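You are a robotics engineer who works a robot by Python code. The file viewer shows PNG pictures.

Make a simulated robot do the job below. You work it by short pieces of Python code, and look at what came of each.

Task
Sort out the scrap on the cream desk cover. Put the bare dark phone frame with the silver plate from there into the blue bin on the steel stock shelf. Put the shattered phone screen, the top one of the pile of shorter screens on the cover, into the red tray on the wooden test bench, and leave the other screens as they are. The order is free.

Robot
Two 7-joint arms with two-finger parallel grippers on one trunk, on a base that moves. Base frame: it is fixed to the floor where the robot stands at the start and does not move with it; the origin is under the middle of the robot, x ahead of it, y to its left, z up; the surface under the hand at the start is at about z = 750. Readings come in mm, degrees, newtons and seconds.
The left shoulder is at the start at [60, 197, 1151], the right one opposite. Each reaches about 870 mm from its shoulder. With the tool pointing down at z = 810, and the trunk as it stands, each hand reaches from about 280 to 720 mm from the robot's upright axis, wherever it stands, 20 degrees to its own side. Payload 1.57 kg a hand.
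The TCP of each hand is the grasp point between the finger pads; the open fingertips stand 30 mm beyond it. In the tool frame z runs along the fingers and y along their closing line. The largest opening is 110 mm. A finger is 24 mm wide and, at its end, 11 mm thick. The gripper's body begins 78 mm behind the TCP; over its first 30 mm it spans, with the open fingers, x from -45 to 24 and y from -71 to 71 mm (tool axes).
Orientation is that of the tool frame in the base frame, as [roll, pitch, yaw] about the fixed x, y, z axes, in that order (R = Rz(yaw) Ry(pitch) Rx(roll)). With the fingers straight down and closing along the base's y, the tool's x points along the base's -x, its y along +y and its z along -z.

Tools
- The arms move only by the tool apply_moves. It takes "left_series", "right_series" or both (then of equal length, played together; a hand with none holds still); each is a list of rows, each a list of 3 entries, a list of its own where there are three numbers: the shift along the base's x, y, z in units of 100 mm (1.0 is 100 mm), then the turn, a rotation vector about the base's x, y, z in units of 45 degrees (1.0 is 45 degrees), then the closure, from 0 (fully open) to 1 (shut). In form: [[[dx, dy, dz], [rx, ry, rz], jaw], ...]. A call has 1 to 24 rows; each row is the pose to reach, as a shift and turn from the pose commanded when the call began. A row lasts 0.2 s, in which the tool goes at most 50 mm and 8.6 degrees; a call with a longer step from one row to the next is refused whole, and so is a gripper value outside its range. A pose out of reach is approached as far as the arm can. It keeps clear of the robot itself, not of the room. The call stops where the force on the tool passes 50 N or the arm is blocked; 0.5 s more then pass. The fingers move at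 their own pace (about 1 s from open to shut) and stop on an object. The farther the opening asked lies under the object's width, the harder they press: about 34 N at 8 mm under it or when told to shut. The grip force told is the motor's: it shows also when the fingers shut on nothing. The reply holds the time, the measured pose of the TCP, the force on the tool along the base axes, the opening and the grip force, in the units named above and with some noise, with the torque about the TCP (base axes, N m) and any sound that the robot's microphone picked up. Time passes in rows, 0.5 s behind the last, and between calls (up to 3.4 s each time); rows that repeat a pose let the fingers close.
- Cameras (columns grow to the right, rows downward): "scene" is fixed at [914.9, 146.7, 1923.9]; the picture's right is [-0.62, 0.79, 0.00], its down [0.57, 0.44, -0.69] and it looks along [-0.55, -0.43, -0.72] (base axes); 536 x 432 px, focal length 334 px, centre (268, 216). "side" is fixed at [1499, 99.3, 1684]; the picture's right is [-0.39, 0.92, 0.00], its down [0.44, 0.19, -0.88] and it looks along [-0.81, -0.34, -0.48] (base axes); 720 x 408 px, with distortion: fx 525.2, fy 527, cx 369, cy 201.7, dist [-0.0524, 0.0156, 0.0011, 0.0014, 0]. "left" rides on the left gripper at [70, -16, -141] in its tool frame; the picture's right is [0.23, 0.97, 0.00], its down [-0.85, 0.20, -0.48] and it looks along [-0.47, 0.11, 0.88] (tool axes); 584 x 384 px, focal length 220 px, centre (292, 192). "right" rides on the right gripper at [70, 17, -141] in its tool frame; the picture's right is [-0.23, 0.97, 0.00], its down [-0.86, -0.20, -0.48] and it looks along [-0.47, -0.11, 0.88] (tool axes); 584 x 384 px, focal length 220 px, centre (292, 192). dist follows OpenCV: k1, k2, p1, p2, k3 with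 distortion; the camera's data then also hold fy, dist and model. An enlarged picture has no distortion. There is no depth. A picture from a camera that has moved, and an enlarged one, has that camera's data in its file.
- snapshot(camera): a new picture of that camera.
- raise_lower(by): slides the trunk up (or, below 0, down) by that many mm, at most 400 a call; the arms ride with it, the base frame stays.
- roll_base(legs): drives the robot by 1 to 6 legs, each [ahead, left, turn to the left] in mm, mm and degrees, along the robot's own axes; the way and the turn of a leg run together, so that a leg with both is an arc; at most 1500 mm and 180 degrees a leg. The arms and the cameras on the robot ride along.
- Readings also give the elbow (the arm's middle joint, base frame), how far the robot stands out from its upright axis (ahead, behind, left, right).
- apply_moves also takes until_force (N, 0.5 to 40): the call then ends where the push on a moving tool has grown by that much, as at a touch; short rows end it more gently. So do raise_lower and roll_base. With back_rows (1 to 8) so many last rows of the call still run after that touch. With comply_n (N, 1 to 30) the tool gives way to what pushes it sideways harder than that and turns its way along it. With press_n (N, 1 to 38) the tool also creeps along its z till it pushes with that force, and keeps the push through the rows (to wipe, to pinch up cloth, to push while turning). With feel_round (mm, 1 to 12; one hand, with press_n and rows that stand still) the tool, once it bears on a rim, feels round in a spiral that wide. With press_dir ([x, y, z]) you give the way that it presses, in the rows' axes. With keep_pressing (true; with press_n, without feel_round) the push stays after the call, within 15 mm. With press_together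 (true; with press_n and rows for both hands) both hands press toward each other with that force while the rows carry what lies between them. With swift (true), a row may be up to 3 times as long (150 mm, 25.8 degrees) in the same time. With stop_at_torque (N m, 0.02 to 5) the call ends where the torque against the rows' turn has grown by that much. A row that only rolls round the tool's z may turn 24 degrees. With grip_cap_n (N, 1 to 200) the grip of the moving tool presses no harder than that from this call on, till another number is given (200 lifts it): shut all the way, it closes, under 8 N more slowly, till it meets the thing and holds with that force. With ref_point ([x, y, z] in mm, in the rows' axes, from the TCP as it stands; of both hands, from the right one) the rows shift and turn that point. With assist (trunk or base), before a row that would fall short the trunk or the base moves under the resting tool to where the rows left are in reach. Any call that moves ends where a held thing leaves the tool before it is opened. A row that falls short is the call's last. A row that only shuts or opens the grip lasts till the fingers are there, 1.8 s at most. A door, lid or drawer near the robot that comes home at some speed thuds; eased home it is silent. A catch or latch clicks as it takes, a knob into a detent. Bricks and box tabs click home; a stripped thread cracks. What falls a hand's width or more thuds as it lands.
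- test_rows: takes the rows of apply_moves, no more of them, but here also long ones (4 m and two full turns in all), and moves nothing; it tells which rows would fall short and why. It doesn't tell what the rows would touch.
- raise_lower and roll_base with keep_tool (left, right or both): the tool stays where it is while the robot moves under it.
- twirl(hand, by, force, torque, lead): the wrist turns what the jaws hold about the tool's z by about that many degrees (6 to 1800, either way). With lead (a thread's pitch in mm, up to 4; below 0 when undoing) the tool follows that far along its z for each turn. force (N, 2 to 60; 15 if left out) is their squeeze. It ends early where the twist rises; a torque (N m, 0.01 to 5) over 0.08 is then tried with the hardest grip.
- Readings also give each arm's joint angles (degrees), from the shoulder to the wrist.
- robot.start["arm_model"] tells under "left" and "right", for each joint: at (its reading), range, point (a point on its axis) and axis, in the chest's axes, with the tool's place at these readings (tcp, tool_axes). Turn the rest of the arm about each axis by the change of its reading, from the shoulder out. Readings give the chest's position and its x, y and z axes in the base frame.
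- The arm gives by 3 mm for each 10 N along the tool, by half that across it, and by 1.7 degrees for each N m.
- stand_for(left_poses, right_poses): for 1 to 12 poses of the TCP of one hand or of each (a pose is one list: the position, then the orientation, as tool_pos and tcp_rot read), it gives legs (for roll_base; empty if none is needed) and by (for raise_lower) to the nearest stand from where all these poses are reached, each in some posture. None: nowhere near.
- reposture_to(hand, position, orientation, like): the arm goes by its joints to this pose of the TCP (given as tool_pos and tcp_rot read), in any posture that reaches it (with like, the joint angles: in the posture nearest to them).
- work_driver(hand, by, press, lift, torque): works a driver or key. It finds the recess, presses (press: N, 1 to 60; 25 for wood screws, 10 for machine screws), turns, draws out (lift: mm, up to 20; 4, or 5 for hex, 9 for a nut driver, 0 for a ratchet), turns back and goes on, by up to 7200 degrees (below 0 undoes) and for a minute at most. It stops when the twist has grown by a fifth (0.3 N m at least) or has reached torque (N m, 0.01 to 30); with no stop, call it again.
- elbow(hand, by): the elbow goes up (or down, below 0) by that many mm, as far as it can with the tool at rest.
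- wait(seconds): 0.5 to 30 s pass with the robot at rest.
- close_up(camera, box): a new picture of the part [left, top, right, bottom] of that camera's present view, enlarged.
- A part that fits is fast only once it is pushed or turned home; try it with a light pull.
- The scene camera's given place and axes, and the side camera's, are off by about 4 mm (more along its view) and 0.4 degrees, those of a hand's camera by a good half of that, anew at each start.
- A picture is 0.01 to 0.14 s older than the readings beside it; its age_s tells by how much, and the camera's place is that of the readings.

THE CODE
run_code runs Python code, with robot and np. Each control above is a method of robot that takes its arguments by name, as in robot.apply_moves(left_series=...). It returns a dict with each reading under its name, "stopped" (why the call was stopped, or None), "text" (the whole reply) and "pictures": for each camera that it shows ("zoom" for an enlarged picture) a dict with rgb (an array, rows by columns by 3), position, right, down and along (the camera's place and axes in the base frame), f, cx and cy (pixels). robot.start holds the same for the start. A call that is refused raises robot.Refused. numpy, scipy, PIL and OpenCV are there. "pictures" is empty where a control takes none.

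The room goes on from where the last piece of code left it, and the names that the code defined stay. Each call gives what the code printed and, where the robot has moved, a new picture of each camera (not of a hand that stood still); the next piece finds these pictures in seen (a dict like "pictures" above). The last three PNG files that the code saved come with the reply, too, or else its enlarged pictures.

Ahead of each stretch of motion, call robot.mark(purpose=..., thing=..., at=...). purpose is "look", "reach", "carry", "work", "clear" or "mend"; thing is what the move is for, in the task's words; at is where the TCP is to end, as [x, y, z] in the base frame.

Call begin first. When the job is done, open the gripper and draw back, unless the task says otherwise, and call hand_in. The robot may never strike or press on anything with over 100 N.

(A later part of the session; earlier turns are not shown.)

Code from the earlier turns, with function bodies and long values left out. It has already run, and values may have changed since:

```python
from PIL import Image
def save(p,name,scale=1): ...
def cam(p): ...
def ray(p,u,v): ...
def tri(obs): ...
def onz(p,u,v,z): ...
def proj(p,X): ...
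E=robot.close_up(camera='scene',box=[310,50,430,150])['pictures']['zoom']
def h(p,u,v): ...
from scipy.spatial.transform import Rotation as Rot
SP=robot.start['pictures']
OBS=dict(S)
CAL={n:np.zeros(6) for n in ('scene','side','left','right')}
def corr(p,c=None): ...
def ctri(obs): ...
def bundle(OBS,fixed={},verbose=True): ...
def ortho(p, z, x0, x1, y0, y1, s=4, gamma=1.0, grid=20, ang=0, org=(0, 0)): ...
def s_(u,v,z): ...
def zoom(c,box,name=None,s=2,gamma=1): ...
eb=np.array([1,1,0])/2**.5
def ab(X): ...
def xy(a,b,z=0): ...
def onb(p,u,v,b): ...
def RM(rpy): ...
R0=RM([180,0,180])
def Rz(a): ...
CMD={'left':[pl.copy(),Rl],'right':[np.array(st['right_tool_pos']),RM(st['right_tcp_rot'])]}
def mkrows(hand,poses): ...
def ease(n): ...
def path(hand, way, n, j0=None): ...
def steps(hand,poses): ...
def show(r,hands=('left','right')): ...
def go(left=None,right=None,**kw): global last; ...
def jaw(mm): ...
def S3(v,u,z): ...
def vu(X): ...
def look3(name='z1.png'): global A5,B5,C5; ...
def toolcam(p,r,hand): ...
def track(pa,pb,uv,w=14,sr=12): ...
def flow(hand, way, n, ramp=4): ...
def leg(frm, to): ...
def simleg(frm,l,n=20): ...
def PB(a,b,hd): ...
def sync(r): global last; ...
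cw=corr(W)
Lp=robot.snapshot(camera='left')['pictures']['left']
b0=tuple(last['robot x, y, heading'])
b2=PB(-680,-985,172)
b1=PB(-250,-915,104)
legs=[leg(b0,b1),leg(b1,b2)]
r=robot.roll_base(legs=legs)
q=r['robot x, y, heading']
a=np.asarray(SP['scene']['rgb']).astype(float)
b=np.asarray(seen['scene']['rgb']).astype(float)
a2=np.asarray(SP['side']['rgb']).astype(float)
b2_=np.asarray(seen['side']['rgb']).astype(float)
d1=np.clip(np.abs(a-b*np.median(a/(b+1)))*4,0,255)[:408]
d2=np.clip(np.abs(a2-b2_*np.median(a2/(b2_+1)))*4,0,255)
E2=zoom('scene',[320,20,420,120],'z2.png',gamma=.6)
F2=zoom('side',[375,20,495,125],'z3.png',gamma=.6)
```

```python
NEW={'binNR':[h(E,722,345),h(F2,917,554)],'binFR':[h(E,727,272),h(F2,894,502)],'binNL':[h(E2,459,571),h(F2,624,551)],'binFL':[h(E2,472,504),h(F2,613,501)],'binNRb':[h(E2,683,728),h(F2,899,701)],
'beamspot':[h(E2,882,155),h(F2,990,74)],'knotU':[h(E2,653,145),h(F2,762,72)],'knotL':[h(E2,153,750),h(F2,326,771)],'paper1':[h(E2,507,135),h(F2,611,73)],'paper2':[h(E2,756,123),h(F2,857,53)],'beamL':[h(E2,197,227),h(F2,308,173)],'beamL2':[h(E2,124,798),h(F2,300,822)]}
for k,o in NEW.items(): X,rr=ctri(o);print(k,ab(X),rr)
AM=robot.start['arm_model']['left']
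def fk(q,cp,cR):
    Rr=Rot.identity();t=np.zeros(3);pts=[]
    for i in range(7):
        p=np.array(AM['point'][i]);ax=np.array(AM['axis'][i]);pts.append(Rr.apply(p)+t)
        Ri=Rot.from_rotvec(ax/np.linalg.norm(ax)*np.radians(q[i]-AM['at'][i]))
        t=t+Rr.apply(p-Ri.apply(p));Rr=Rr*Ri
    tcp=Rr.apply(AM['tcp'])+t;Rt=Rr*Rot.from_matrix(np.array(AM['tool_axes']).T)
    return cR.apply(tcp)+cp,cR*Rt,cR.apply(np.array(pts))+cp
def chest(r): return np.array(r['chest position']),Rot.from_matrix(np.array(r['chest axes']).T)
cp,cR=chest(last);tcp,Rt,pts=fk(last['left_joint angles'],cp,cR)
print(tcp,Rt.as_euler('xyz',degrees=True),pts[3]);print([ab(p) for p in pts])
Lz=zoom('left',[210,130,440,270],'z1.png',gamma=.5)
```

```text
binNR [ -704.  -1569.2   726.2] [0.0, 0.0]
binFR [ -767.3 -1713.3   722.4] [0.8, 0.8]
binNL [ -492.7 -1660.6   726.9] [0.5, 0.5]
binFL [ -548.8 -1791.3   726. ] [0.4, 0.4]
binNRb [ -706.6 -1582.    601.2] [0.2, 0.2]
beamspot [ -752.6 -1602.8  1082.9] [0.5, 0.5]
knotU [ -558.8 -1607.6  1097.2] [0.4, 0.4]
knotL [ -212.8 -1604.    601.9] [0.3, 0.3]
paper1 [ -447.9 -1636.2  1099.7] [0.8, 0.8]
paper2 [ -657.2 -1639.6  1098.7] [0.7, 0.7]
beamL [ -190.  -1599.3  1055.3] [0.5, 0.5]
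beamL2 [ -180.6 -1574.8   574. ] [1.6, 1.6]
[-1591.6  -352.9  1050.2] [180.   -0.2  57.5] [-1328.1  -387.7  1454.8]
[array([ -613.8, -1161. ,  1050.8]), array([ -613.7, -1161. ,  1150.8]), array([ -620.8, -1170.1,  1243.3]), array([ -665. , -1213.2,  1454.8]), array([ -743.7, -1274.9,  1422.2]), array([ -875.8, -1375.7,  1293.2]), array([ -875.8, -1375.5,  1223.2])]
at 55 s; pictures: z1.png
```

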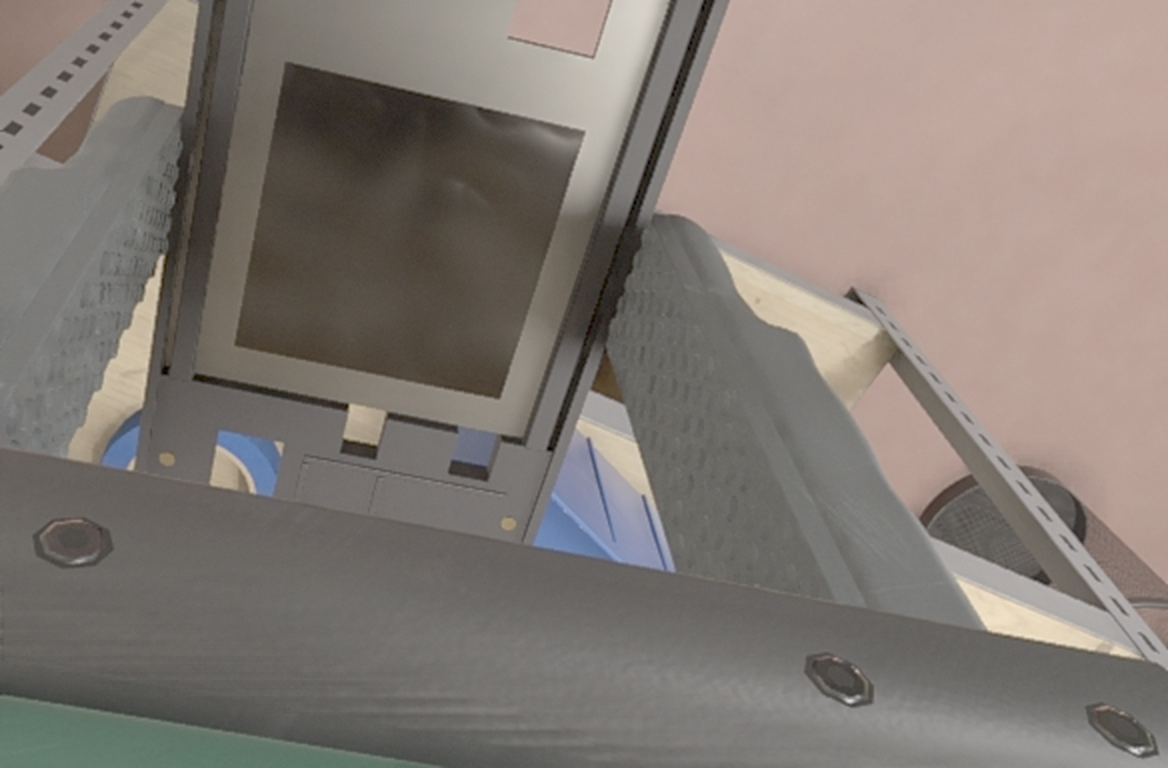

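```python
bang=111.5;BC=xy(-628,-1684)
def binaxes():
    global el,ew,RB
    el=np.array([np.cos(np.radians(bang)),np.sin(np.radians(bang)),0]);ew=np.array([-el[1],el[0],0]);RB=Rz(bang-180)*R0
binaxes();print(ab(el),ab(ew))
def BP(l,w,z,phi,j=1,yaw=0):
    R=Rz(yaw)*Rot.from_rotvec(el*np.radians(phi))*RB
    tip=BC+el*l+ew*w+[0,0,z];return (tip-R.apply([0,0,30]),R,j)
print('lean dir',BP(0,0,0,30)[1].apply([0,0,1])@ew)
def ik(q0,p,R,cp,cR):
    q=np.array(q0,float)
    def err(q):
        t,Rt,_=fk(q,cp,cR);return np.r_[p-t,np.degrees((R*Rt.inv()).as_rotvec())*4]
    for it in range(8):
        e=err(q)
        if np.linalg.norm(e)<.2: break
        Jm=np.array([(e-err(q+np.eye(7)[i]*.1))/.1 for i in range(7)]).T
        q=q+np.linalg.pinv(Jm)@e
    return q
def beamdist(pts):
    P_=np.vstack([np.linspace(pts[i],pts[i+1],12) for i in (1,3,4,5)]+[np.linspace(pts[2],pts[3],8)])
    b=P_@eb;return np.min(np.hypot(np.maximum(0,b+1596),np.maximum(0,np.maximum(1055-P_[:,2],P_[:,2]-1100))))
def box(x0,x1,y0,y1,z0,z1,st=5):
    g=np.array(np.meshgrid(*[np.linspace(a,b,max(2,int((b-a)/st)+1)) for a,b in ((x0,x1),(y0,y1),(z0,z1))])).reshape(3,-1).T;return g
def handpts(gap,held=True):
    g=gap/2;L=[box(-12,12,g,g+11,0,30),box(-12,12,-g-11,-g,0,30),box(-12,12,g,g+16,-78,0),box(-12,12,-g-16,-g,-78,0),box(-24,24,-max(59,g+16),max(59,g+16),-130,-78),box(-45,-24,-18,18,-130,-78),box(52,90,-34,2,-160,-122)]
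    if held: L.append(box(-83,79,-37.5,37.5,23,31))
    return np.vstack(L)
def bindist(p,R,gap=74,held=True):
    X=R.apply(handpts(gap,held))+p-BC;Q=np.c_[X@el,X@ew,X[:,2]];out=[]
    for lo,hi in (((-115,-73,601),(115,-69.5,726)),((-115,69.5,601),(115,73,726)),((104,-73,601),(115,73,726)),((-115,-73,601),(-111,73,670))):
        out.append(np.linalg.norm(np.maximum(0,np.maximum(np.array(lo)-Q,Q-np.array(hi))),axis=1).min())
    return np.array(out)
WAY=[BP(20,-200,782,28,yaw=-12),BP(0,-85,778,35),BP(0,-22,768,34),BP(0,0,735,26),BP(0,3,700,13),BP(0,1,665,2),BP(0,0,620,0)]
keep=[CMD['left'][0].copy(),CMD['left'][1]]
for dz in (-260,-310):
    CMD['left']=[keep[0]+[0,0,dz],keep[1]];ps=flow('left',WAY,24,ramp=2);q=last['left_joint angles'];print(dz,steps('left',ps))
    for p,R,j in ps:
        q=ik(q,p,R,cp+[0,0,dz],cR);print(ab(p).round(),q.round(),round(beamdist(fk(q,cp+[0,0,dz],cR)[2])),bindist(p,R).round())
CMD['left']=keep
```

```text
[-0.9  0.4  0. ] [-0.4 -0.9  0. ]
lean dir 0.4999999999999999
-260 (np.float64(35.87631297224162), np.float64(6.169128318206258))
[ -871. -1376.   790.] [ 17.   6.  13. 122.  -2.  52.  65.] 222 [169. 262. 169. 393.]
[ -844. -1375.   792.] [ 19.   1.  11. 127.   1.  49.  62.] 225 [154. 257. 154. 373.]
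[ -808. -1375.   795.] [ 23.  -5.   8. 134.   3.  47.  57.] 229 [141. 246. 141. 346.]
[ -773. -1377.   797.] [ 26. -10.   4. 139.   6.  46.  51.] 232 [129. 237. 129. 320.]
[ -737. -1382.   800.] [ 29. -15.  -1. 142.   7.  45.  45.] 233 [114. 233. 114. 295.]
[ -702. -1390.   802.] [ 32. -18.  -8. 145.   8.  45.  39.] 233 [103. 233. 103. 271.]
[ -669. -1402.   804.] [ 35. -19. -15. 145.   8.  44.  33.] 231 [105. 237. 105. 248.]
[ -636. -1418.   806.] [ 37. -19. -23. 145.  11.  42.  26.] 226 [109. 240. 117. 224.]
[ -607. -1437.   807.] [ 38. -16. -30. 143.  15.  41.  20.] 219 [110. 239. 128. 199.]
[ -582. -1459.   808.] [ 37. -13. -37. 140.  21.  39.  13.] 211 [108. 236. 130. 177.]
[ -560. -1480.   808.] [ 36.  -9. -44. 138.  30.  38.   6.] 204 [106. 231. 131. 161.]
[ -556. -1509.   808.] [ 34.  -4. -46. 136.  41.  36.   2.] 191 [ 95. 214. 110. 146.]
[ -567. -1542.   806.] [ 31.   1. -46. 134.  51.  33.   0.] 172 [ 78. 185.  86. 128.]
[ -581. -1575.   804.] [ 30.   6. -44. 131.  59.  31.  -0.] 152 [ 58. 154.  64. 108.]
[ -595. -1609.   801.] [ 29.  12. -42. 126.  63.  32.   1.] 126 [ 36. 123.  44.  91.]
[ -609. -1641.   795.] [ 28.  18. -41. 119.  65.  33.   4.] 100 [18. 93. 34. 83.]
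[ -620. -1665.   776.] [ 27.  26. -41. 112.  61.  36.  12.] 80 [19. 59. 25. 67.]
[ -624. -1674.   756.] [ 26.  32. -43. 105.  55.  40.  21.] 67 [13. 33. 25. 51.]
[ -625. -1678.   742.] [ 24.  38. -44.  99.  50.  46.  28.] 58 [12. 21. 25. 42.]
[ -627. -1681.   727.] [ 24.  43. -45.  93.  47.  51.  34.] 54 [12. 20. 25. 34.]
[ -628. -1683.   713.] [ 25.  49. -46.  86.  44.  58.  39.] 54 [14. 18. 25. 29.]
[ -628. -1684.   686.] [ 26.  55. -46.  80.  42.  61.  42.] 68 [16. 17. 25. 28.]
[ -628. -1684.   659.] [ 27.  58. -44.  79.  43.  60.  42.] 83 [15. 15. 25. 28.]
[ -628. -1684.   650.] [ 27.  59. -44.  79.  44.  59.  42.] 88 [11. 11. 25. 28.]
-310 (np.float64(36.1705257462335), np.float64(6.219713644298174))
[ -871. -1376.   741.] [ 17.   6.  13. 122.  -2.  52.  65.] 232 [166. 260. 166. 385.]
[ -845. -1375.   747.] [ 19.   1.  11. 127.   1.  51.  62.] 233 [151. 255. 151. 365.]
[ -809. -1375.   755.] [ 23.  -6.   8. 132.   3.  50.  57.] 235 [136. 243. 136. 338.]
[ -774. -1377.   763.] [ 26. -12.   4. 137.   5.  50.  52.] 237 [123. 234. 123. 313.]
[ -739. -1382.   772.] [ 29. -17.  -1. 140.   6.  50.  46.] 237 [106. 229. 106. 289.]
[ -705. -1389.   780.] [ 32. -21.  -7. 141.   6.  51.  41.] 236 [ 94. 229.  94. 266.]
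[ -672. -1401.   788.] [ 35. -23. -14. 141.   6.  52.  37.] 234 [ 97. 234.  97. 245.]
[ -640. -1416.   796.] [ 37. -23. -20. 140.   7.  51.  32.] 229 [103. 237. 110. 223.]
[ -610. -1435.   802.] [ 39. -22. -27. 137.   9.  50.  28.] 221 [107. 238. 126. 199.]
[ -584. -1456.   807.] [ 39. -19. -33. 135.  13.  48.  24.] 212 [108. 236. 129. 178.]
[ -562. -1478.   808.] [ 38. -16. -38. 133.  19.  46.  20.] 205 [106. 232. 131. 162.]
[ -555. -1505.   808.] [ 36. -12. -41. 131.  26.  42.  19.] 193 [ 96. 217. 112. 148.]
[ -566. -1540.   806.] [ 34.  -8. -41. 130.  32.  37.  20.] 174 [ 79. 188.  87. 130.]
[ -580. -1573.   804.] [ 31.  -2. -40. 127.  39.  34.  20.] 154 [ 60. 156.  65. 110.]
[ -594. -1606.   801.] [ 30.   4. -40. 122.  44.  34.  20.] 128 [ 37. 125.  45.  92.]
[ -608. -1639.   796.] [ 29.  11. -39. 116.  48.  35.  21.] 101 [18. 95. 34. 84.]
[ -619. -1664.   777.] [ 29.  19. -38. 109.  47.  38.  26.] 81 [19. 60. 26. 68.]
[ -624. -1674.   757.] [ 28.  25. -39. 102.  43.  43.  32.] 72 [14. 34. 25. 52.]
[ -625. -1678.   742.] [ 27.  31. -40.  96.  39.  49.  37.] 65 [12. 21. 25. 42.]
[ -627. -1681.   728.] [ 27.  36. -41.  90.  36.  55.  42.] 62 [12. 20. 25. 34.]
[ -628. -1683.   713.] [ 28.  42. -41.  83.  34.  61.  45.] 64 [13. 18. 25. 29.]
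[ -628. -1684.   686.] [ 29.  48. -41.  78.  33.  65.  48.] 78 [16. 17. 25. 28.]
[ -628. -1684.   659.] [ 29.  51. -40.  78.  34.  63.  47.] 93 [15. 15. 25. 28.]
[ -628. -1684.   650.] [ 30.  52. -39.  78.  34.  62.  47.] 99 [11. 11. 25. 28.]
at 55 s; pictures: none, as the robot has not moved
```

```python
WAY=[BP(210,-165,765,9,yaw=-32),BP(75,-105,778,24,yaw=-9),BP(8,-30,768,32),BP(0,1,728,25),BP(0,4,690,13),BP(0,2,655,3.5),BP(0,0,620,0)]
for dz in (-310,-350):
    CMD['left']=[keep[0]+[0,0,dz],keep[1]];ps=flow('left',WAY,24,ramp=2);q=last['left_joint angles'];print(dz,steps('left',ps))
    for p,R,j in ps:
        q=ik(q,p,R,cp+[0,0,dz],cR);print(ab(p).round(),q.round(),round(beamdist(fk(q,cp+[0,0,dz],cR)[2])),bindist(p,R).round())
CMD['left']=keep
```

```text
-310 (np.float64(28.989045234745937), np.float64(4.98449082573848))
[ -874. -1379.   742.] [ 17.   7.  13. 121.  -2.  52.  65.] 228 [166. 258. 166. 386.]
[ -856. -1386.   752.] [ 19.   4.  11. 122.  -0.  53.  63.] 219 [149. 247. 149. 367.]
[ -831. -1396.   764.] [ 22.  -0.   9. 124.   2.  54.  61.] 208 [128. 229. 128. 343.]
[ -807. -1407.   776.] [ 25.  -3.   6. 125.   3.  54.  58.] 198 [110. 210. 110. 319.]
[ -784. -1421.   785.] [ 28.  -6.   3. 126.   4.  55.  56.] 188 [ 91. 192.  91. 296.]
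[ -761. -1437.   792.] [ 30.  -7.   0. 126.   5.  54.  54.] 178 [ 71. 177.  71. 271.]
[ -740. -1457.   796.] [ 33.  -7.  -3. 126.   6.  53.  53.] 167 [ 55. 165.  55. 247.]
[ -722. -1475.   799.] [ 35.  -7.  -6. 126.   8.  51.  51.] 158 [ 52. 158.  52. 225.]
[ -704. -1492.   802.] [ 37.  -7.  -8. 125.  10.  49.  50.] 152 [ 54. 155.  56. 205.]
[ -687. -1509.   804.] [ 38.  -6. -11. 125.  12.  46.  48.] 146 [ 56. 151.  60. 186.]
[ -669. -1527.   805.] [ 40.  -5. -13. 124.  15.  44.  45.] 140 [ 56. 148.  62. 166.]
[ -648. -1547.   805.] [ 42.  -3. -16. 123.  19.  41.  42.] 133 [ 54. 144.  61. 145.]
[ -633. -1572.   804.] [ 43.  -0. -18. 122.  25.  39.  38.] 124 [ 48. 134.  54. 124.]
[ -623. -1599.   801.] [ 44.   3. -19. 119.  30.  36.  34.] 113 [ 36. 118.  40. 105.]
[ -618. -1627.   797.] [ 45.   8. -19. 116.  35.  34.  32.] 100 [21. 99. 27. 90.]
[ -618. -1652.   784.] [ 45.  13. -19. 111.  36.  34.  33.] 85 [13. 73. 25. 75.]
[ -622. -1670.   762.] [ 43.  20. -20. 105.  33.  37.  37.] 77 [14. 42. 25. 55.]
[ -625. -1677.   744.] [ 41.  25. -21. 100.  29.  41.  42.] 73 [11. 23. 25. 42.]
[ -626. -1680.   731.] [ 40.  29. -23.  95.  26.  45.  46.] 68 [11. 19. 25. 34.]
[ -627. -1682.   716.] [ 39.  33. -24.  90.  24.  50.  50.] 67 [11. 19. 25. 29.]
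[ -628. -1683.   702.] [ 38.  38. -24.  85.  22.  55.  52.] 68 [12. 18. 25. 28.]
[ -628. -1684.   679.] [ 38.  43. -25.  80.  21.  58.  54.] 76 [15. 16. 25. 28.]
[ -628. -1684.   657.] [ 38.  47. -24.  79.  21.  59.  55.] 87 [13. 15. 25. 28.]
[ -628. -1684.   650.] [ 38.  48. -24.  78.  21.  59.  55.] 91 [11. 11. 25. 28.]
-350 (np.float64(29.901822589157355), np.float64(5.141372839789714))
[ -875. -1378.   704.] [ 17.   7.  13. 120.  -2.  53.  65.] 243 [167. 258. 167. 385.]
[ -859. -1384.   719.] [ 19.   3.  12. 121.  -0.  55.  63.] 231 [152. 250. 152. 369.]
[ -838. -1392.   739.] [ 21.  -1.  10. 122.   2.  57.  61.] 218 [134. 235. 134. 347.]
[ -817. -1402.   758.] [ 24.  -4.   7. 122.   3.  59.  59.] 206 [117. 217. 117. 327.]
[ -795. -1413.   774.] [ 26.  -7.   4. 122.   4.  61.  57.] 195 [100. 200. 100. 306.]
[ -772. -1428.   787.] [ 29.  -9.   1. 121.   5.  62.  56.] 184 [ 81. 185.  81. 283.]
[ -750. -1447.   795.] [ 31. -10.  -2. 121.   5.  61.  54.] 172 [ 62. 170.  62. 259.]
[ -731. -1466.   798.] [ 33. -10.  -5. 120.   6.  60.  53.] 162 [ 51. 160.  51. 236.]
[ -712. -1484.   801.] [ 35.  -9.  -7. 120.   8.  58.  52.] 155 [ 54. 156.  54. 214.]
[ -694. -1502.   803.] [ 37.  -9. -10. 120.   9.  55.  51.] 148 [ 56. 153.  59. 194.]
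[ -676. -1520.   805.] [ 39.  -8. -13. 119.  11.  52.  50.] 142 [ 56. 149.  62. 174.]
[ -656. -1540.   805.] [ 40.  -7. -15. 119.  15.  49.  48.] 136 [ 55. 145.  62. 152.]
[ -637. -1563.   805.] [ 42.  -4. -18. 117.  19.  47.  44.] 127 [ 50. 137.  57. 130.]
[ -626. -1591.   802.] [ 42.  -1. -20. 115.  23.  43.  42.] 116 [ 40. 123.  44. 110.]
[ -619. -1620.   798.] [ 43.   4. -20. 113.  28.  40.  40.] 104 [ 26. 104.  28.  94.]
[ -618. -1648.   788.] [ 43.   9. -20. 108.  30.  40.  39.] 88 [13. 80. 26. 79.]
[ -622. -1667.   766.] [ 43.  16. -20. 102.  29.  42.  42.] 80 [16. 47. 24. 59.]
[ -625. -1676.   746.] [ 41.  21. -21.  97.  26.  46.  46.] 77 [11. 25. 25. 43.]
[ -626. -1680.   732.] [ 40.  25. -22.  92.  23.  50.  50.] 74 [11. 20. 25. 35.]
[ -627. -1682.   718.] [ 39.  30. -23.  88.  21.  55.  52.] 75 [11. 19. 25. 30.]
[ -628. -1683.   703.] [ 39.  34. -23.  82.  19.  60.  55.] 78 [12. 18. 25. 28.]
[ -628. -1684.   680.] [ 39.  40. -23.  78.  18.  63.  57.] 88 [14. 16. 25. 28.]
[ -628. -1684.   657.] [ 39.  43. -23.  77.  18.  63.  57.] 100 [13. 15. 25. 28.]
[ -628. -1684.   650.] [ 39.  44. -23.  76.  18.  63.  57.] 104 [11. 11. 25. 28.]
at 55 s; pictures: none, as the robot has not moved
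```

```python
robot.mark(purpose='carry',thing='bare dark phone frame with the silver plate',at=(BC+[0,0,636]).tolist())
r=robot.raise_lower(by=-330);sync(r)
ps=flow('left',[BP(210,-165,770,9,yaw=-32),BP(80,-108,783,23,yaw=-10),BP(25,-58,782,30,yaw=-2)],13,ramp=3)
print(steps('left',ps))
t=robot.test_rows(left_series=mkrows('left',ps+WAY[2:]+[BP(0,0,600,0)]));print(t['text'])
if 'every row is in reach' in t['text'] and r['stopped'] is None:
    r=go(left=ps);print(ab(r['left_tool_pos']),ab(ps[-1][0]))
    L1=zoom('left',[110,0,480,245],'z1.png',gamma=.6)
    E3=zoom('scene',[330,30,430,120],'z2.png',gamma=.6);F3=zoom('side',[385,20,505,125],'z3.png',gamma=.6)
```

```text
t 59.0 stopped None base [-1158.2, -202.2, 170.4] chest [-1164.0, -201.1, 820.0]
left ('tool_pos', [-1593.4, -350.9, 719.7]) ('tcp_rot', [179.9, -0.1, 57.6]) ('ft_force', [0.3, -0.2, 0.6]) ('wrist_torque', [0.03, 0.0, 0.0]) ('finger_gap', 74.0) ('grip_force', 19.0) ('joint angles', [16.9, 6.9, 13.6, 121.0, -1.9, 52.4, 65.1]) ('elbow', [-1327.1, -385.9, 1125.0])
right ('tool_pos', [-1284.4, 291.0, 800.5]) ('tcp_rot', [179.8, 0.3, -99.5]) ('ft_force', [0.5, 0.9, -0.3]) ('wrist_torque', [-0.04, -0.01, 0.0]) ('finger_gap', 107.7) ('grip_force', 0.0) ('joint angles', [22.1, -7.7, -37.0, 119.0, -4.9, 66.9, 32.8]) ('elbow', [-1167.0, 16.3, 1134.8])
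  > stands out: [459.0, 329.0, 308.0, 515.0]
(np.float64(39.25919331576072), np.float64(6.752813864191738))
every row is in reach
t 62.0 stopped None base [-1158.2, -202.2, 170.4] chest [-1164.8, -202.2, 820.0]
left ('tool_pos', [-1575.0, -697.9, 806.0]) ('tcp_rot', [-150.1, 0.2, 109.2]) ('ft_force', [0.1, -0.1, -0.3]) ('wrist_torque', [0.0, -0.03, -0.01]) ('finger_gap', 74.0) ('grip_force', 19.0) ('joint angles', [42.6, 2.5, -21.0, 115.2, 27.3, 40.0, 38.0]) ('elbow', [-1286.2, -420.2, 1132.9])
right ('tool_pos', [-1284.4, 288.7, 800.3]) ('tcp_rot', [179.8, 0.3, -99.5]) ('ft_force', [-0.4, 0.1, -0.3]) ('wrist_torque', [-0.01, -0.01, 0.02]) ('finger_gap', 107.7) ('grip_force', 0.1) ('joint angles', [22.0, -7.6, -37.0, 119.2, -4.8, 66.7, 32.8]) ('elbow', [-1167.0, 16.3, 1134.8])
  > left joints allow a turn about the tool's z of: [210.0, -130.0]
  > stands out: [376.0, 329.0, 596.0, 514.0]
[ -620.2 -1607.2   806. ] [ -621.3 -1607.3   808. ]
at 62 s; pictures: scene, right, left, side, z1.png, z2.png, z3.png
```

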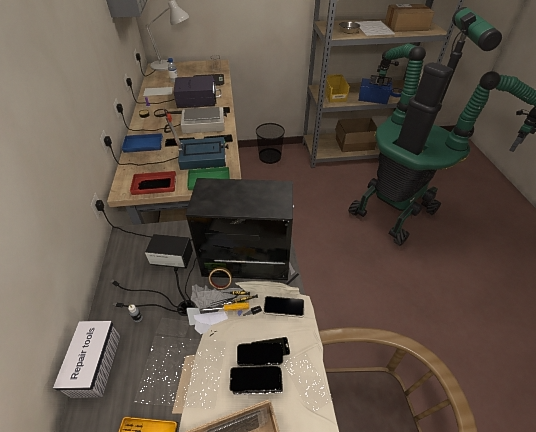

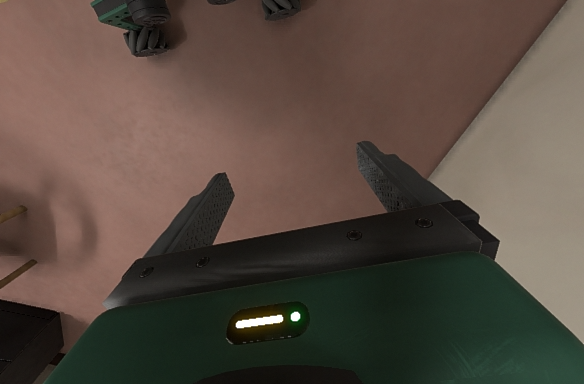

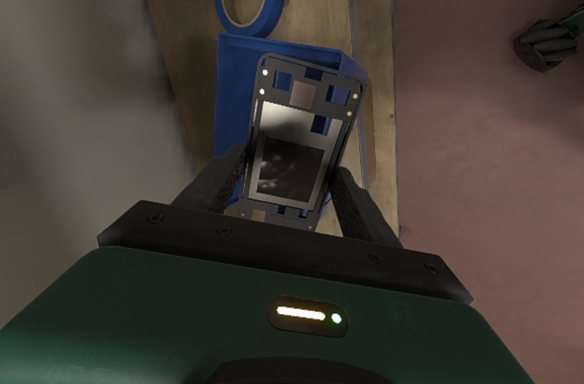

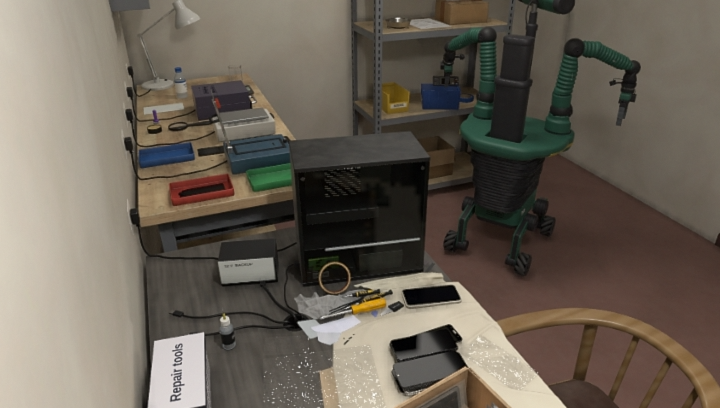

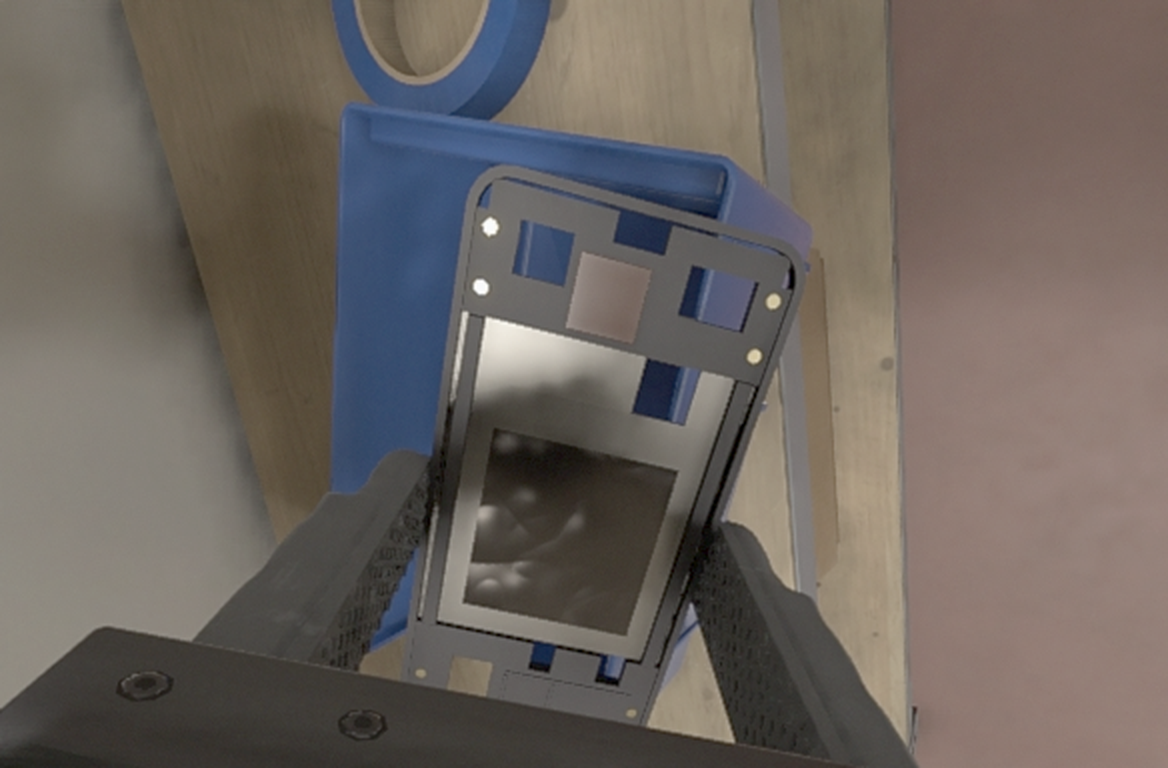

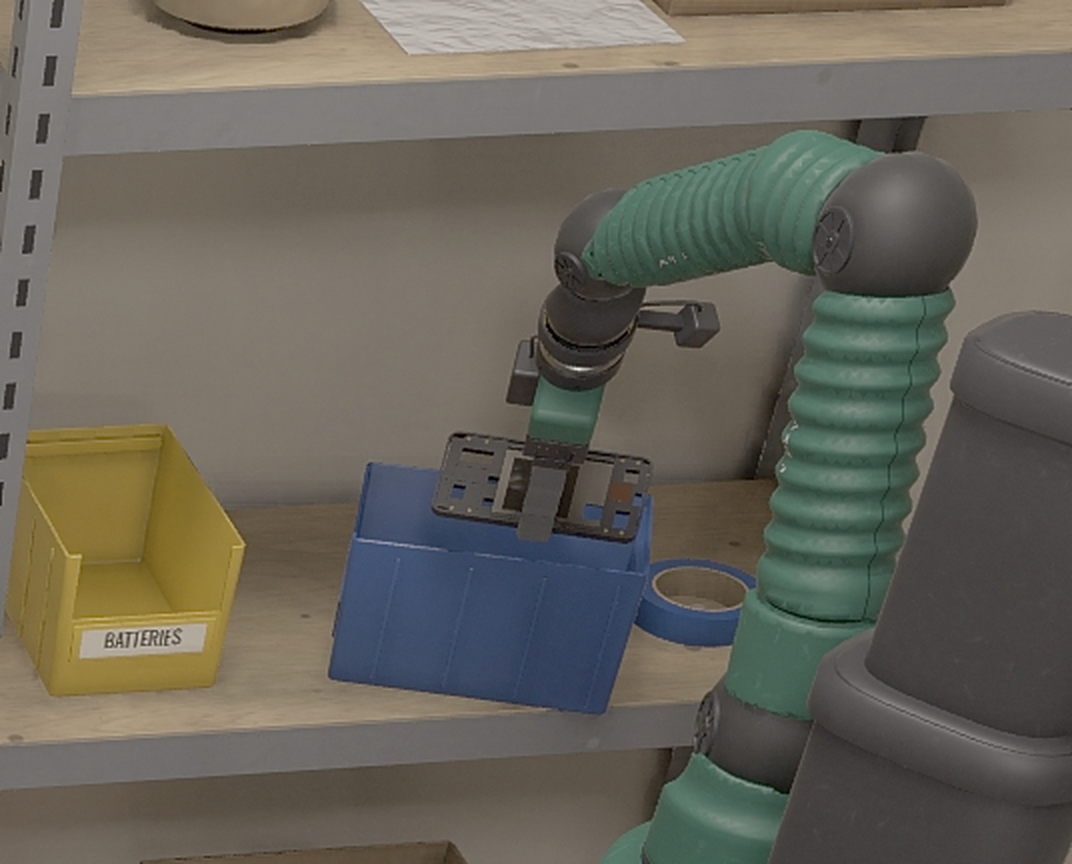

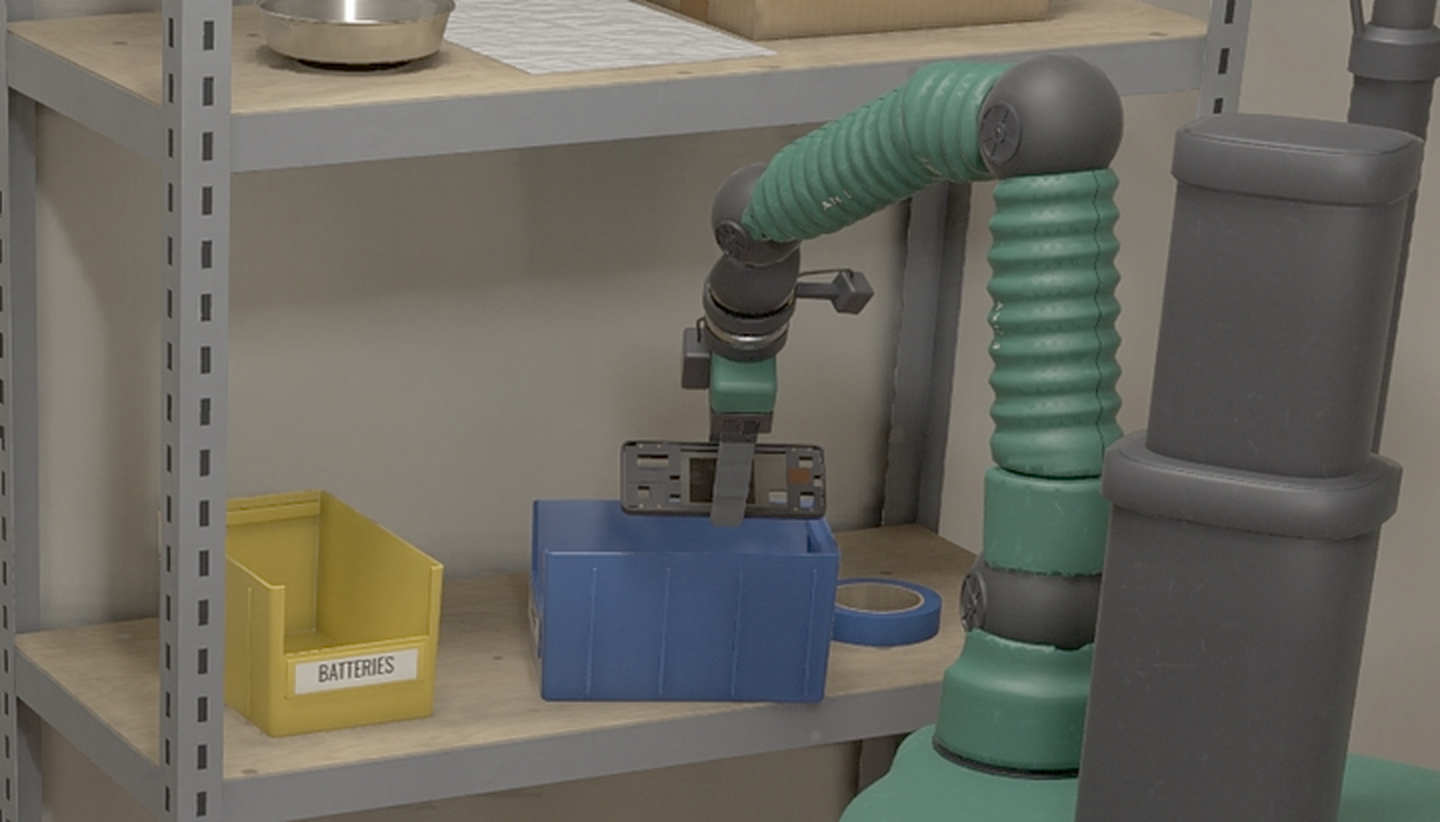

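```python
def lw(X): d=np.array(X)-BC;return np.array([d@el,d@ew,d[2]])
for k,o in {'NR':[h(E3,644,573),h(F3,838,554),h(L1,727,157)],'FR':[h(E,727,272),h(F2,894,502),h(L1,344,103)],'NRb':[h(E3,604,714),h(F3,821,701),h(L1,811,228)]}.items():
    X,rr=ctri(o);print(k,lw(X),rr)
c=corr(L1)
for z in (724,727):
    print(z,'far',[lw(onz(c,u/2,v/2,z)) for u,v in ((342,115),(336,300),(331,488))],'near',[lw(onz(c,u/2,v/2,z)) for u,v in ((727,168),(701,295),(679,400),(614,668))],'end',[lw(onz(c,u/2,v/2,z)) for u,v in ((360,104),(710,152))])
print('ledge',lw(onz(c,400/2,150/2,712)))
print('tip',lw(ctri([h(E3,532,541),h(F3,726,527)])[0]),lw(np.array(r['left_tool_pos'])+RM(r['left_tcp_rot']).apply([0,48,30])))
print('frame screw',[lw(ctri(o)[0]) for o in ([h(E3,621,492),h(F3,800,476)],[h(E3,621,492),h(F3,800,476),h(L1,610,298)])])
```

```text
NR [117.8 -51.9 718.5] [3.0, 0.7, 2.7]
FR [118.1  97.7 717.1] [1.8, 0.9, 0.9]
NRb [114.8 -51.6 596.4] [1.2, 1.0, 0.9]
724 far [array([114.5,  91.7, 724. ]), array([ 52.8,  91.8, 724. ]), array([-26. ,  91.1, 724. ])] near [array([117.3, -54.6, 724. ]), array([ 84.8, -56.5, 724. ]), array([ 54. , -58.1, 724. ]), array([-48., -60., 724.])] end [array([118.6,  83.3, 724. ]), array([120.3, -48.5, 724. ])]
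727 far [array([114.2,  88.6, 727. ]), array([ 53.4,  88.6, 727. ]), array([-24.4,  88. , 727. ])] near [array([116.9, -55.7, 727. ]), array([ 84.9, -57.6, 727. ]), array([ 54.6, -59.2, 727. ]), array([-46.1, -61.1, 727. ])] end [array([118.2,  80.3, 727. ]), array([119.9, -49.7, 727. ])]
ledge [108.   74.9 712. ]
tip [  20.9 -107.7  757. ] [  22.2 -100.2  756.1]
frame screw [array([ 80.3, -69.2, 786.8]), array([ 81.7, -56.3, 782.3])]
at 62 s; pictures: none, as the robot has not moved
```

```python
tcL=toolcam(L1,r,'left');Rt=RM(r['left_tcp_rot']);pt=np.array(r['left_tool_pos'])
E4=zoom('scene',[360,66,400,106],'z2.png',gamma=.55);F4=zoom('side',[412,66,472,112],'z3.png',gamma=.55)
L2=zoom('left',[200,20,400,152],'z1.png',gamma=.45)
KN={}
for k,uv in {'f3':(490,227),'f4':(481,287),'f1':(773,301),'f2':(754,356),'f7':(421,673),'f5':(631,713),'cop':(610,298)}.items():
    Xt=onz(tcL,uv[0]/2,uv[1]/2,25.5);KN[k]=Rt.apply(Xt)+pt;print(k,Xt,lw(KN[k]),proj(corr(E4),KN[k])*2,proj(corr(F4),KN[k])*2)
```

```text
f3 [ 65.7 -34.5  25.5] [ 90.8 -33.6 800.8] [774.1 250.6] [983.7 190.1]
f4 [ 53.6 -34.4  25.5] [ 78.7 -33.2 800.9] [738.7 245.9] [948.3 189.5]
f1 [65.7 30.1 25.5] [ 88.5 -89.6 768.6] [736.9 408.9] [989.1 328.8]
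f2 [53.6 30.1 25.5] [ 76.4 -89.1 768.7] [701.3 403.7] [953.1 328. ]
f7 [-53.6 -34.6  25.5] [-28.4 -28.8 801.3] [428.6 202.5] [635.4 182.7]
f5 [-53.6  29.9  25.5] [-30.7 -84.6 769.2] [390.  358.5] [637.  320.7]
cop [58.  -5.8 25.5] [ 82.  -58.2 786.6] [735.  317.5] [963.3 250.9]
at 62 s; pictures: z2.png, z3.png, z1.png
```

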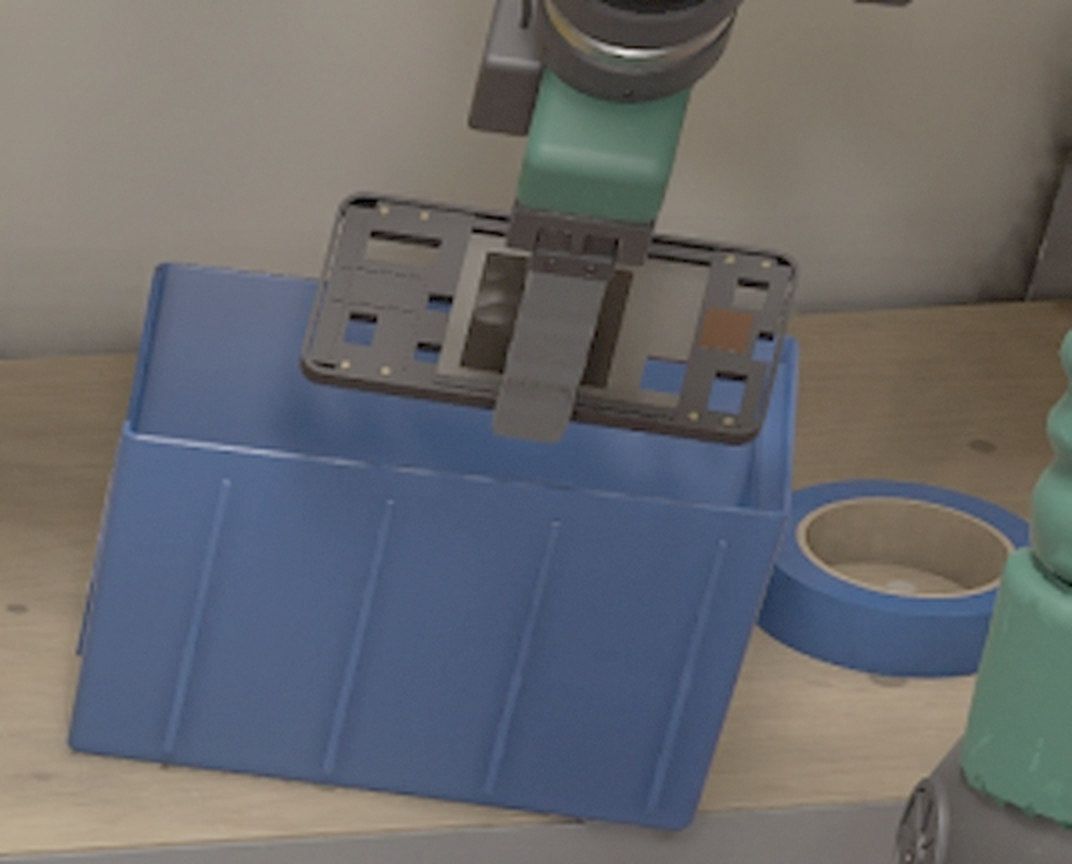

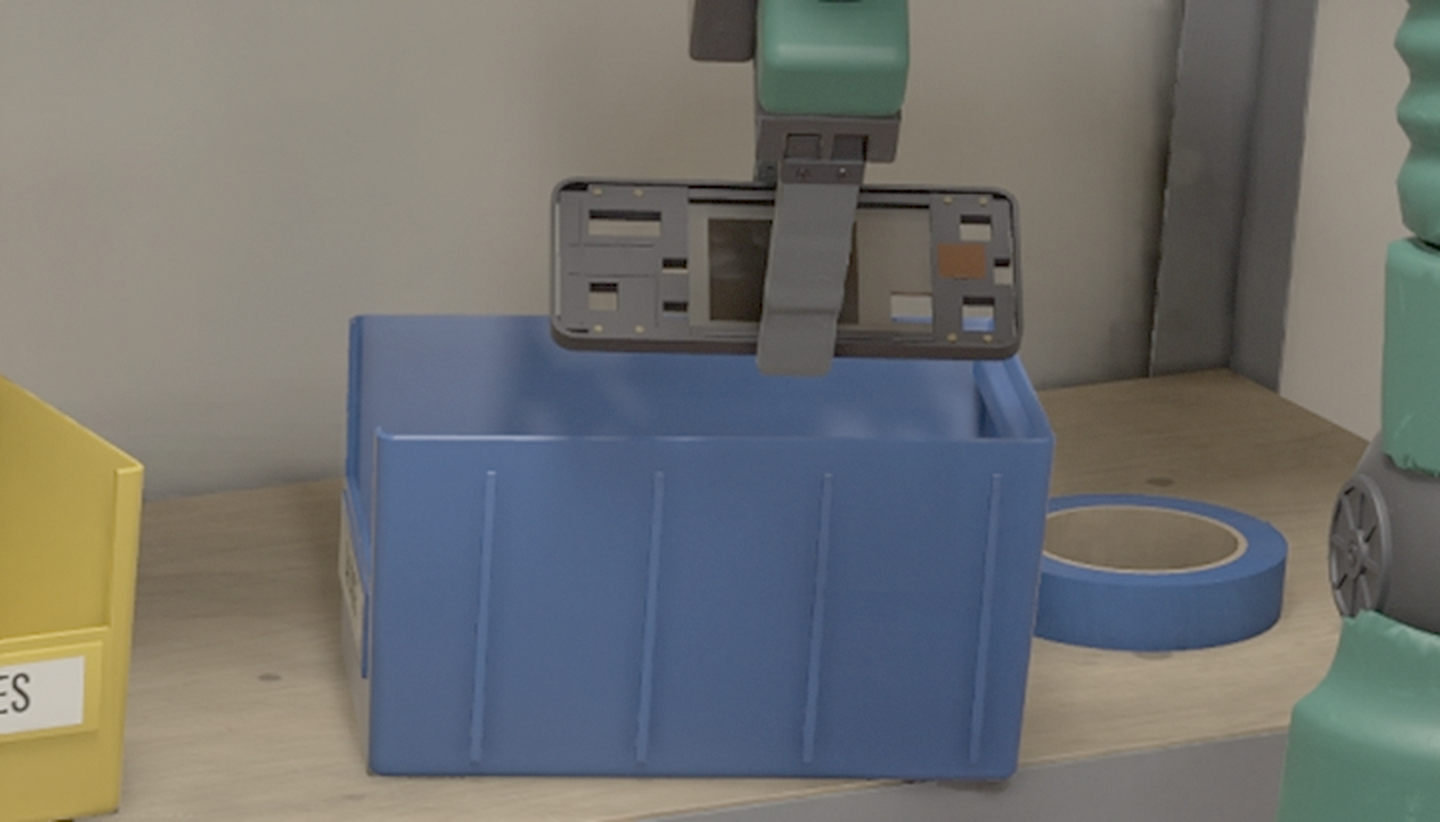

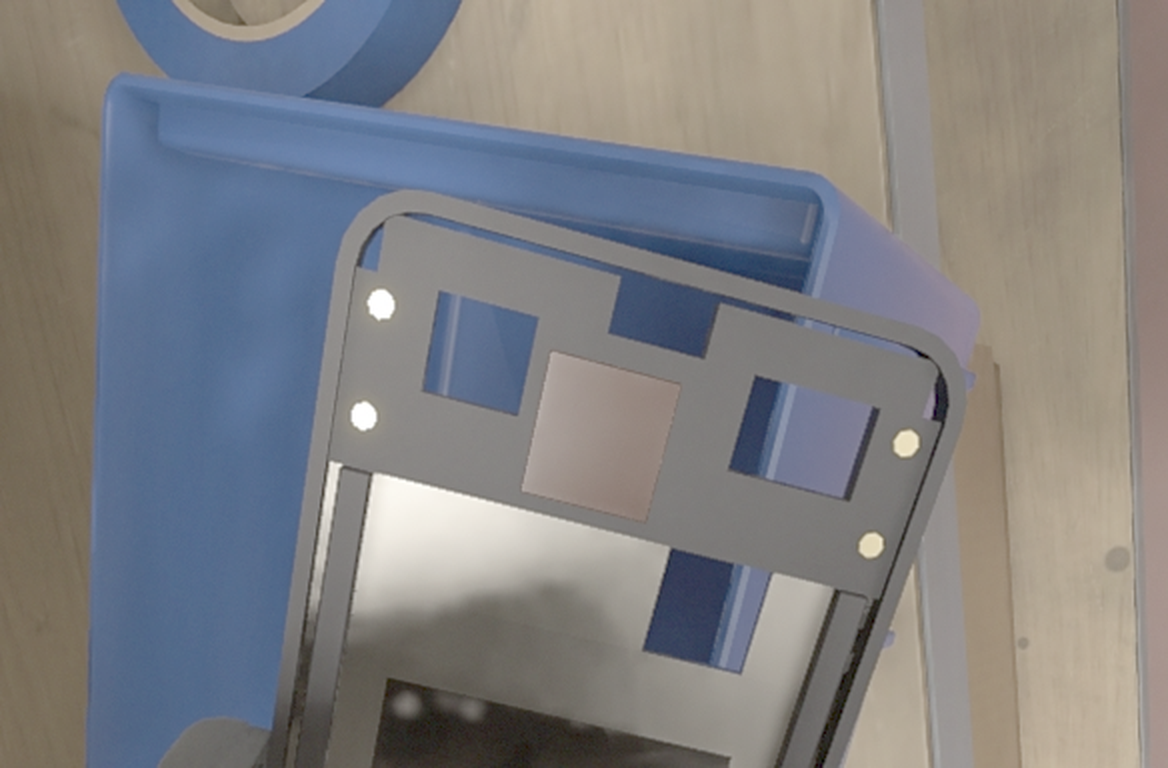

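```python
CAL0={k:v.copy() for k,v in CAL.items()}
O2={k:v for k,v in OBS.items()};FX={}
for k,(xt,yt),e,f,l in (('f3',(65.7,-32.1),(765,264),(984,200),(490,227)),('f4',(53.6,-32.1),(730,259),(947,199),(481,287)),('f1',(65.7,32.1),(728,421),(988,338),(773,301)),('f2',(53.6,32.1),(693,416),(952,337),(754,356)),('f7',(-53,-32.1),(424,216),(639,192),(421,673)),('f5',(-53,32.1),(385,371),(639,329),(631,713))):
    FX[k]=Rt.apply([xt,yt,25])+pt;O2[k]=[h(E4,*e),h(F4,*f),h(L1,*l)]
O2.update({'NR':[h(E4,787,514),h(F4,1052,439),h(L2,826,179)],'FR':[h(E4,796,340),h(L2,115,77)],'NL':[h(E4,126,435),h(F4,379,435)],'FL':[h(E4,160,264),h(F4,353,316)],'NRb':[h(E4,688,828),h(F4,1012,777),h(L2,979,312)],'NLb':[h(E4,71,750),h(F4,370,773)]})
for k in ('beamspot','knotU','knotL','paper1','paper2','beamL'): O2[k]=NEW[k]
P2=bundle(O2,FX,verbose=False)
for k in ('NR','FR','NL','FL','NRb','NLb','f3','f1'): print(k,lw(ctri(O2[k])[0]),ctri(O2[k])[1])
for k in ('beamspot','knotU','knotL','beamL','knot'): print(k,ab(P2[k]))
zr=P2['NR'][2];c=corr(L2);c1=corr(L1)
print('far outer',[lw(onz(c,u/2,v/2,zr)) for u,v in ((105,105),(97,400),(86,760))],lw(onz(c1,331/2,488/2,zr)))
print('near inner',[lw(onz(c,u/2,v/2,zr)) for u,v in ((822,205),(805,290),(782,382),(759,475),(735,565),(709,663))],lw(onz(c1,606/2,668/2,zr)))
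print('near outer',[lw(onz(c,u/2,v/2,zr)) for u,v in ((836,205),(797,385),(724,667))])
print('NL FL on rim plane',[lw(onz(corr(p),u/2,v/2,zr)) for p,u,v in ((E4,126,435),(F4,379,435),(E4,160,264),(F4,353,316),(E4,787,514),(F4,1052,439))])
```

```text
scene [0.67, 2.77, -0.26, -0.37, 0.19, 0.22]
side [1.18, 2.69, -2.41, 0.02, -0.02, -0.07]
left [2.68, 1.42, -0.46, -0.08, 0.05, -0.04]
right [-0.88, -0.42, -0.99, 0.1, 0.02, 0.02]
NR [119.  -56.4 722.3] [0.1, 0.4, 0.3]
FR [117.7  89.2 721.3] [0.2, 0.2]
NL [-113.9  -59.6  722.3] [0.6, 0.6]
FL [-114.6   85.3  722.4] [0.1, 0.1]
NRb [114.9 -55.4 600.3] [0.4, 0.3, 0.6]
NLb [-110.2  -53.6  598.1] [0.8, 0.8]
f3 [ 90.8 -36.  800.2] [0.2, 0.4, 0.2]
f1 [ 88.5 -91.6 768.1] [0.1, 0.2, 0.1]
beamspot [ -759.2 -1613.4  1082.7]
knotU [ -564.9 -1619.   1096.5]
knotL [ -217.4 -1614.2   598.3]
beamL [ -194.5 -1611.5  1053.5]
knot [ -519.8 -1788.9   597.9]
far outer [array([113. ,  90.6, 722.2]), array([ 60.6,  90.1, 722.2]), array([-18.9,  89.7, 722.2])] [-26.4  89.7 722.2]
near inner [array([116. , -56.8, 722.2]), array([104.8, -57.5, 722.2]), array([ 91.8, -57.6, 722.2]), array([ 77.9, -57.8, 722.2]), array([ 63.6, -57.6, 722.2]), array([ 46.8, -57.5, 722.2])] [-50.  -58.6 722.2]
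near outer [array([116.3, -58.9, 722.2]), array([ 91.9, -60.2, 722.2]), array([ 47. , -60.4, 722.2])]
NL FL on rim plane [array([-113.4,  -60.1,  722.2]), array([-114.3,  -58.2,  722.2]), array([-114.6,   85.7,  722.2]), array([-114.6,   86.2,  722.2]), array([119.1, -56.5, 722.2]), array([118.8, -55.7, 722.2])]
at 62 s; pictures: none, as the robot has not moved
```

```python
BC=BC+14.7*ew+1.0*el;bang=111.8;binaxes();print(BC,ab(BC))
ps=flow('left',[BP(6,-28,765,32),BP(0,1,724,25),BP(0,3,687,13),BP(0,1.5,652,3.5),BP(0,0,620,0)],15,ramp=3)
print(steps('left',ps))
cp,cR=chest(last);q=last['left_joint angles'];ok=True
for p,R,j in ps:
    q=ik(q,p,R,cp,cR);bd=beamdist(fk(q,cp,cR)[2]+eb*14+[0,0,2]);bn=bindist(p+[0,0,3.5],R);print(ab(p).round(),q.round(),round(bd),bn.round());ok&=bd>60 and bn.min()>8
if ok:
    robot.mark(purpose='carry',thing='bare dark phone frame with the silver plate',at=(BC+[0,0,633]).tolist())
    r=go(left=ps);print(lw(r['left_tool_pos']))
    L3=zoom('left',[110,0,480,245],'z1.png',gamma=.6)
    E5=zoom('scene',[330,30,430,120],'z2.png',gamma=.6);F5=zoom('side',[385,20,505,125],'z3.png',gamma=.6)
```

```text
[-1648.9  -751.2     0. ] [ -634.8 -1697.1     0. ]
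(np.float64(21.77244906988787), np.float64(3.7520476538995564))
[ -621. -1611.   807.] [ 42.   3. -21. 115.  27.  39.  39.] 114 [ 47. 128.  50. 110.]
[ -621. -1622.   805.] [ 42.   4. -21. 114.  29.  38.  38.] 110 [ 40. 120.  42. 104.]
[ -622. -1639.   799.] [ 43.   7. -20. 112.  32.  37.  37.] 101 [ 28. 105.  34.  95.]
[ -623. -1657.   788.] [ 43.  11. -20. 109.  34.  36.  36.] 92 [15. 85. 28. 83.]
[ -627. -1673.   773.] [ 43.  16. -20. 105.  33.  37.  38.] 84 [15. 62. 24. 68.]
[ -630. -1684.   756.] [ 42.  21. -21. 100.  31.  40.  42.] 80 [13. 39. 25. 53.]
[ -631. -1689.   742.] [ 40.  25. -22.  97.  28.  43.  45.] 78 [10. 25. 25. 43.]
[ -632. -1691.   732.] [ 39.  28. -23.  93.  26.  47.  48.] 75 [10. 21. 25. 37.]
[ -633. -1693.   722.] [ 39.  31. -23.  89.  24.  50.  51.] 74 [10. 20. 25. 32.]
[ -634. -1694.   710.] [ 38.  35. -24.  85.  22.  54.  53.] 75 [10. 20. 25. 29.]
[ -634. -1696.   699.] [ 38.  39. -24.  81.  21.  58.  55.] 77 [12. 18. 25. 28.]
[ -635. -1697.   683.] [ 38.  43. -25.  76.  20.  62.  56.] 84 [14. 17. 25. 28.]
[ -635. -1697.   665.] [ 38.  46. -24.  74.  20.  63.  57.] 94 [15. 17. 25. 28.]
[ -635. -1697.   654.] [ 38.  47. -24.  73.  20.  63.  57.] 100 [13. 14. 25. 28.]
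[ -635. -1697.   650.] [ 38.  48. -24.  73.  20.  63.  57.] 102 [12. 12. 25. 28.]
t 65.9 stopped None base [-1158.2, -202.2, 170.4] chest [-1164.9, -202.8, 820.2]
left ('tool_pos', [-1650.3, -752.0, 649.8]) ('tcp_rot', [-179.7, 0.1, 111.7]) ('ft_force', [0.0, -0.1, 0.3]) ('wrist_torque', [0.0, -0.02, 0.02]) ('finger_gap', 74.0) ('grip_force', 20.0) ('joint angles', [38.1, 47.9, -24.7, 73.3, 20.6, 62.6, 56.5]) ('elbow', [-1468.7, -519.7, 1004.7])
right ('tool_pos', [-1284.6, 288.2, 800.5]) ('tcp_rot', [179.8, 0.3, -99.5]) ('ft_force', [-0.5, -0.3, -0.2]) ('wrist_torque', [-0.01, 0.0, 0.01]) ('finger_gap', 107.7) ('grip_force', 0.1) ('joint angles', [22.1, -7.6, -37.0, 119.2, -4.8, 66.7, 32.8]) ('elbow', [-1167.0, 16.3, 1134.8])
  > left joints allow a turn about the tool's z of: [260.0, -130.0]
  > stands out: [460.0, 328.0, 674.0, 514.0]
[ -0.2   1.6 649.8]
at 66 s; pictures: scene, left, side, z1.png, z2.png, z3.png
```

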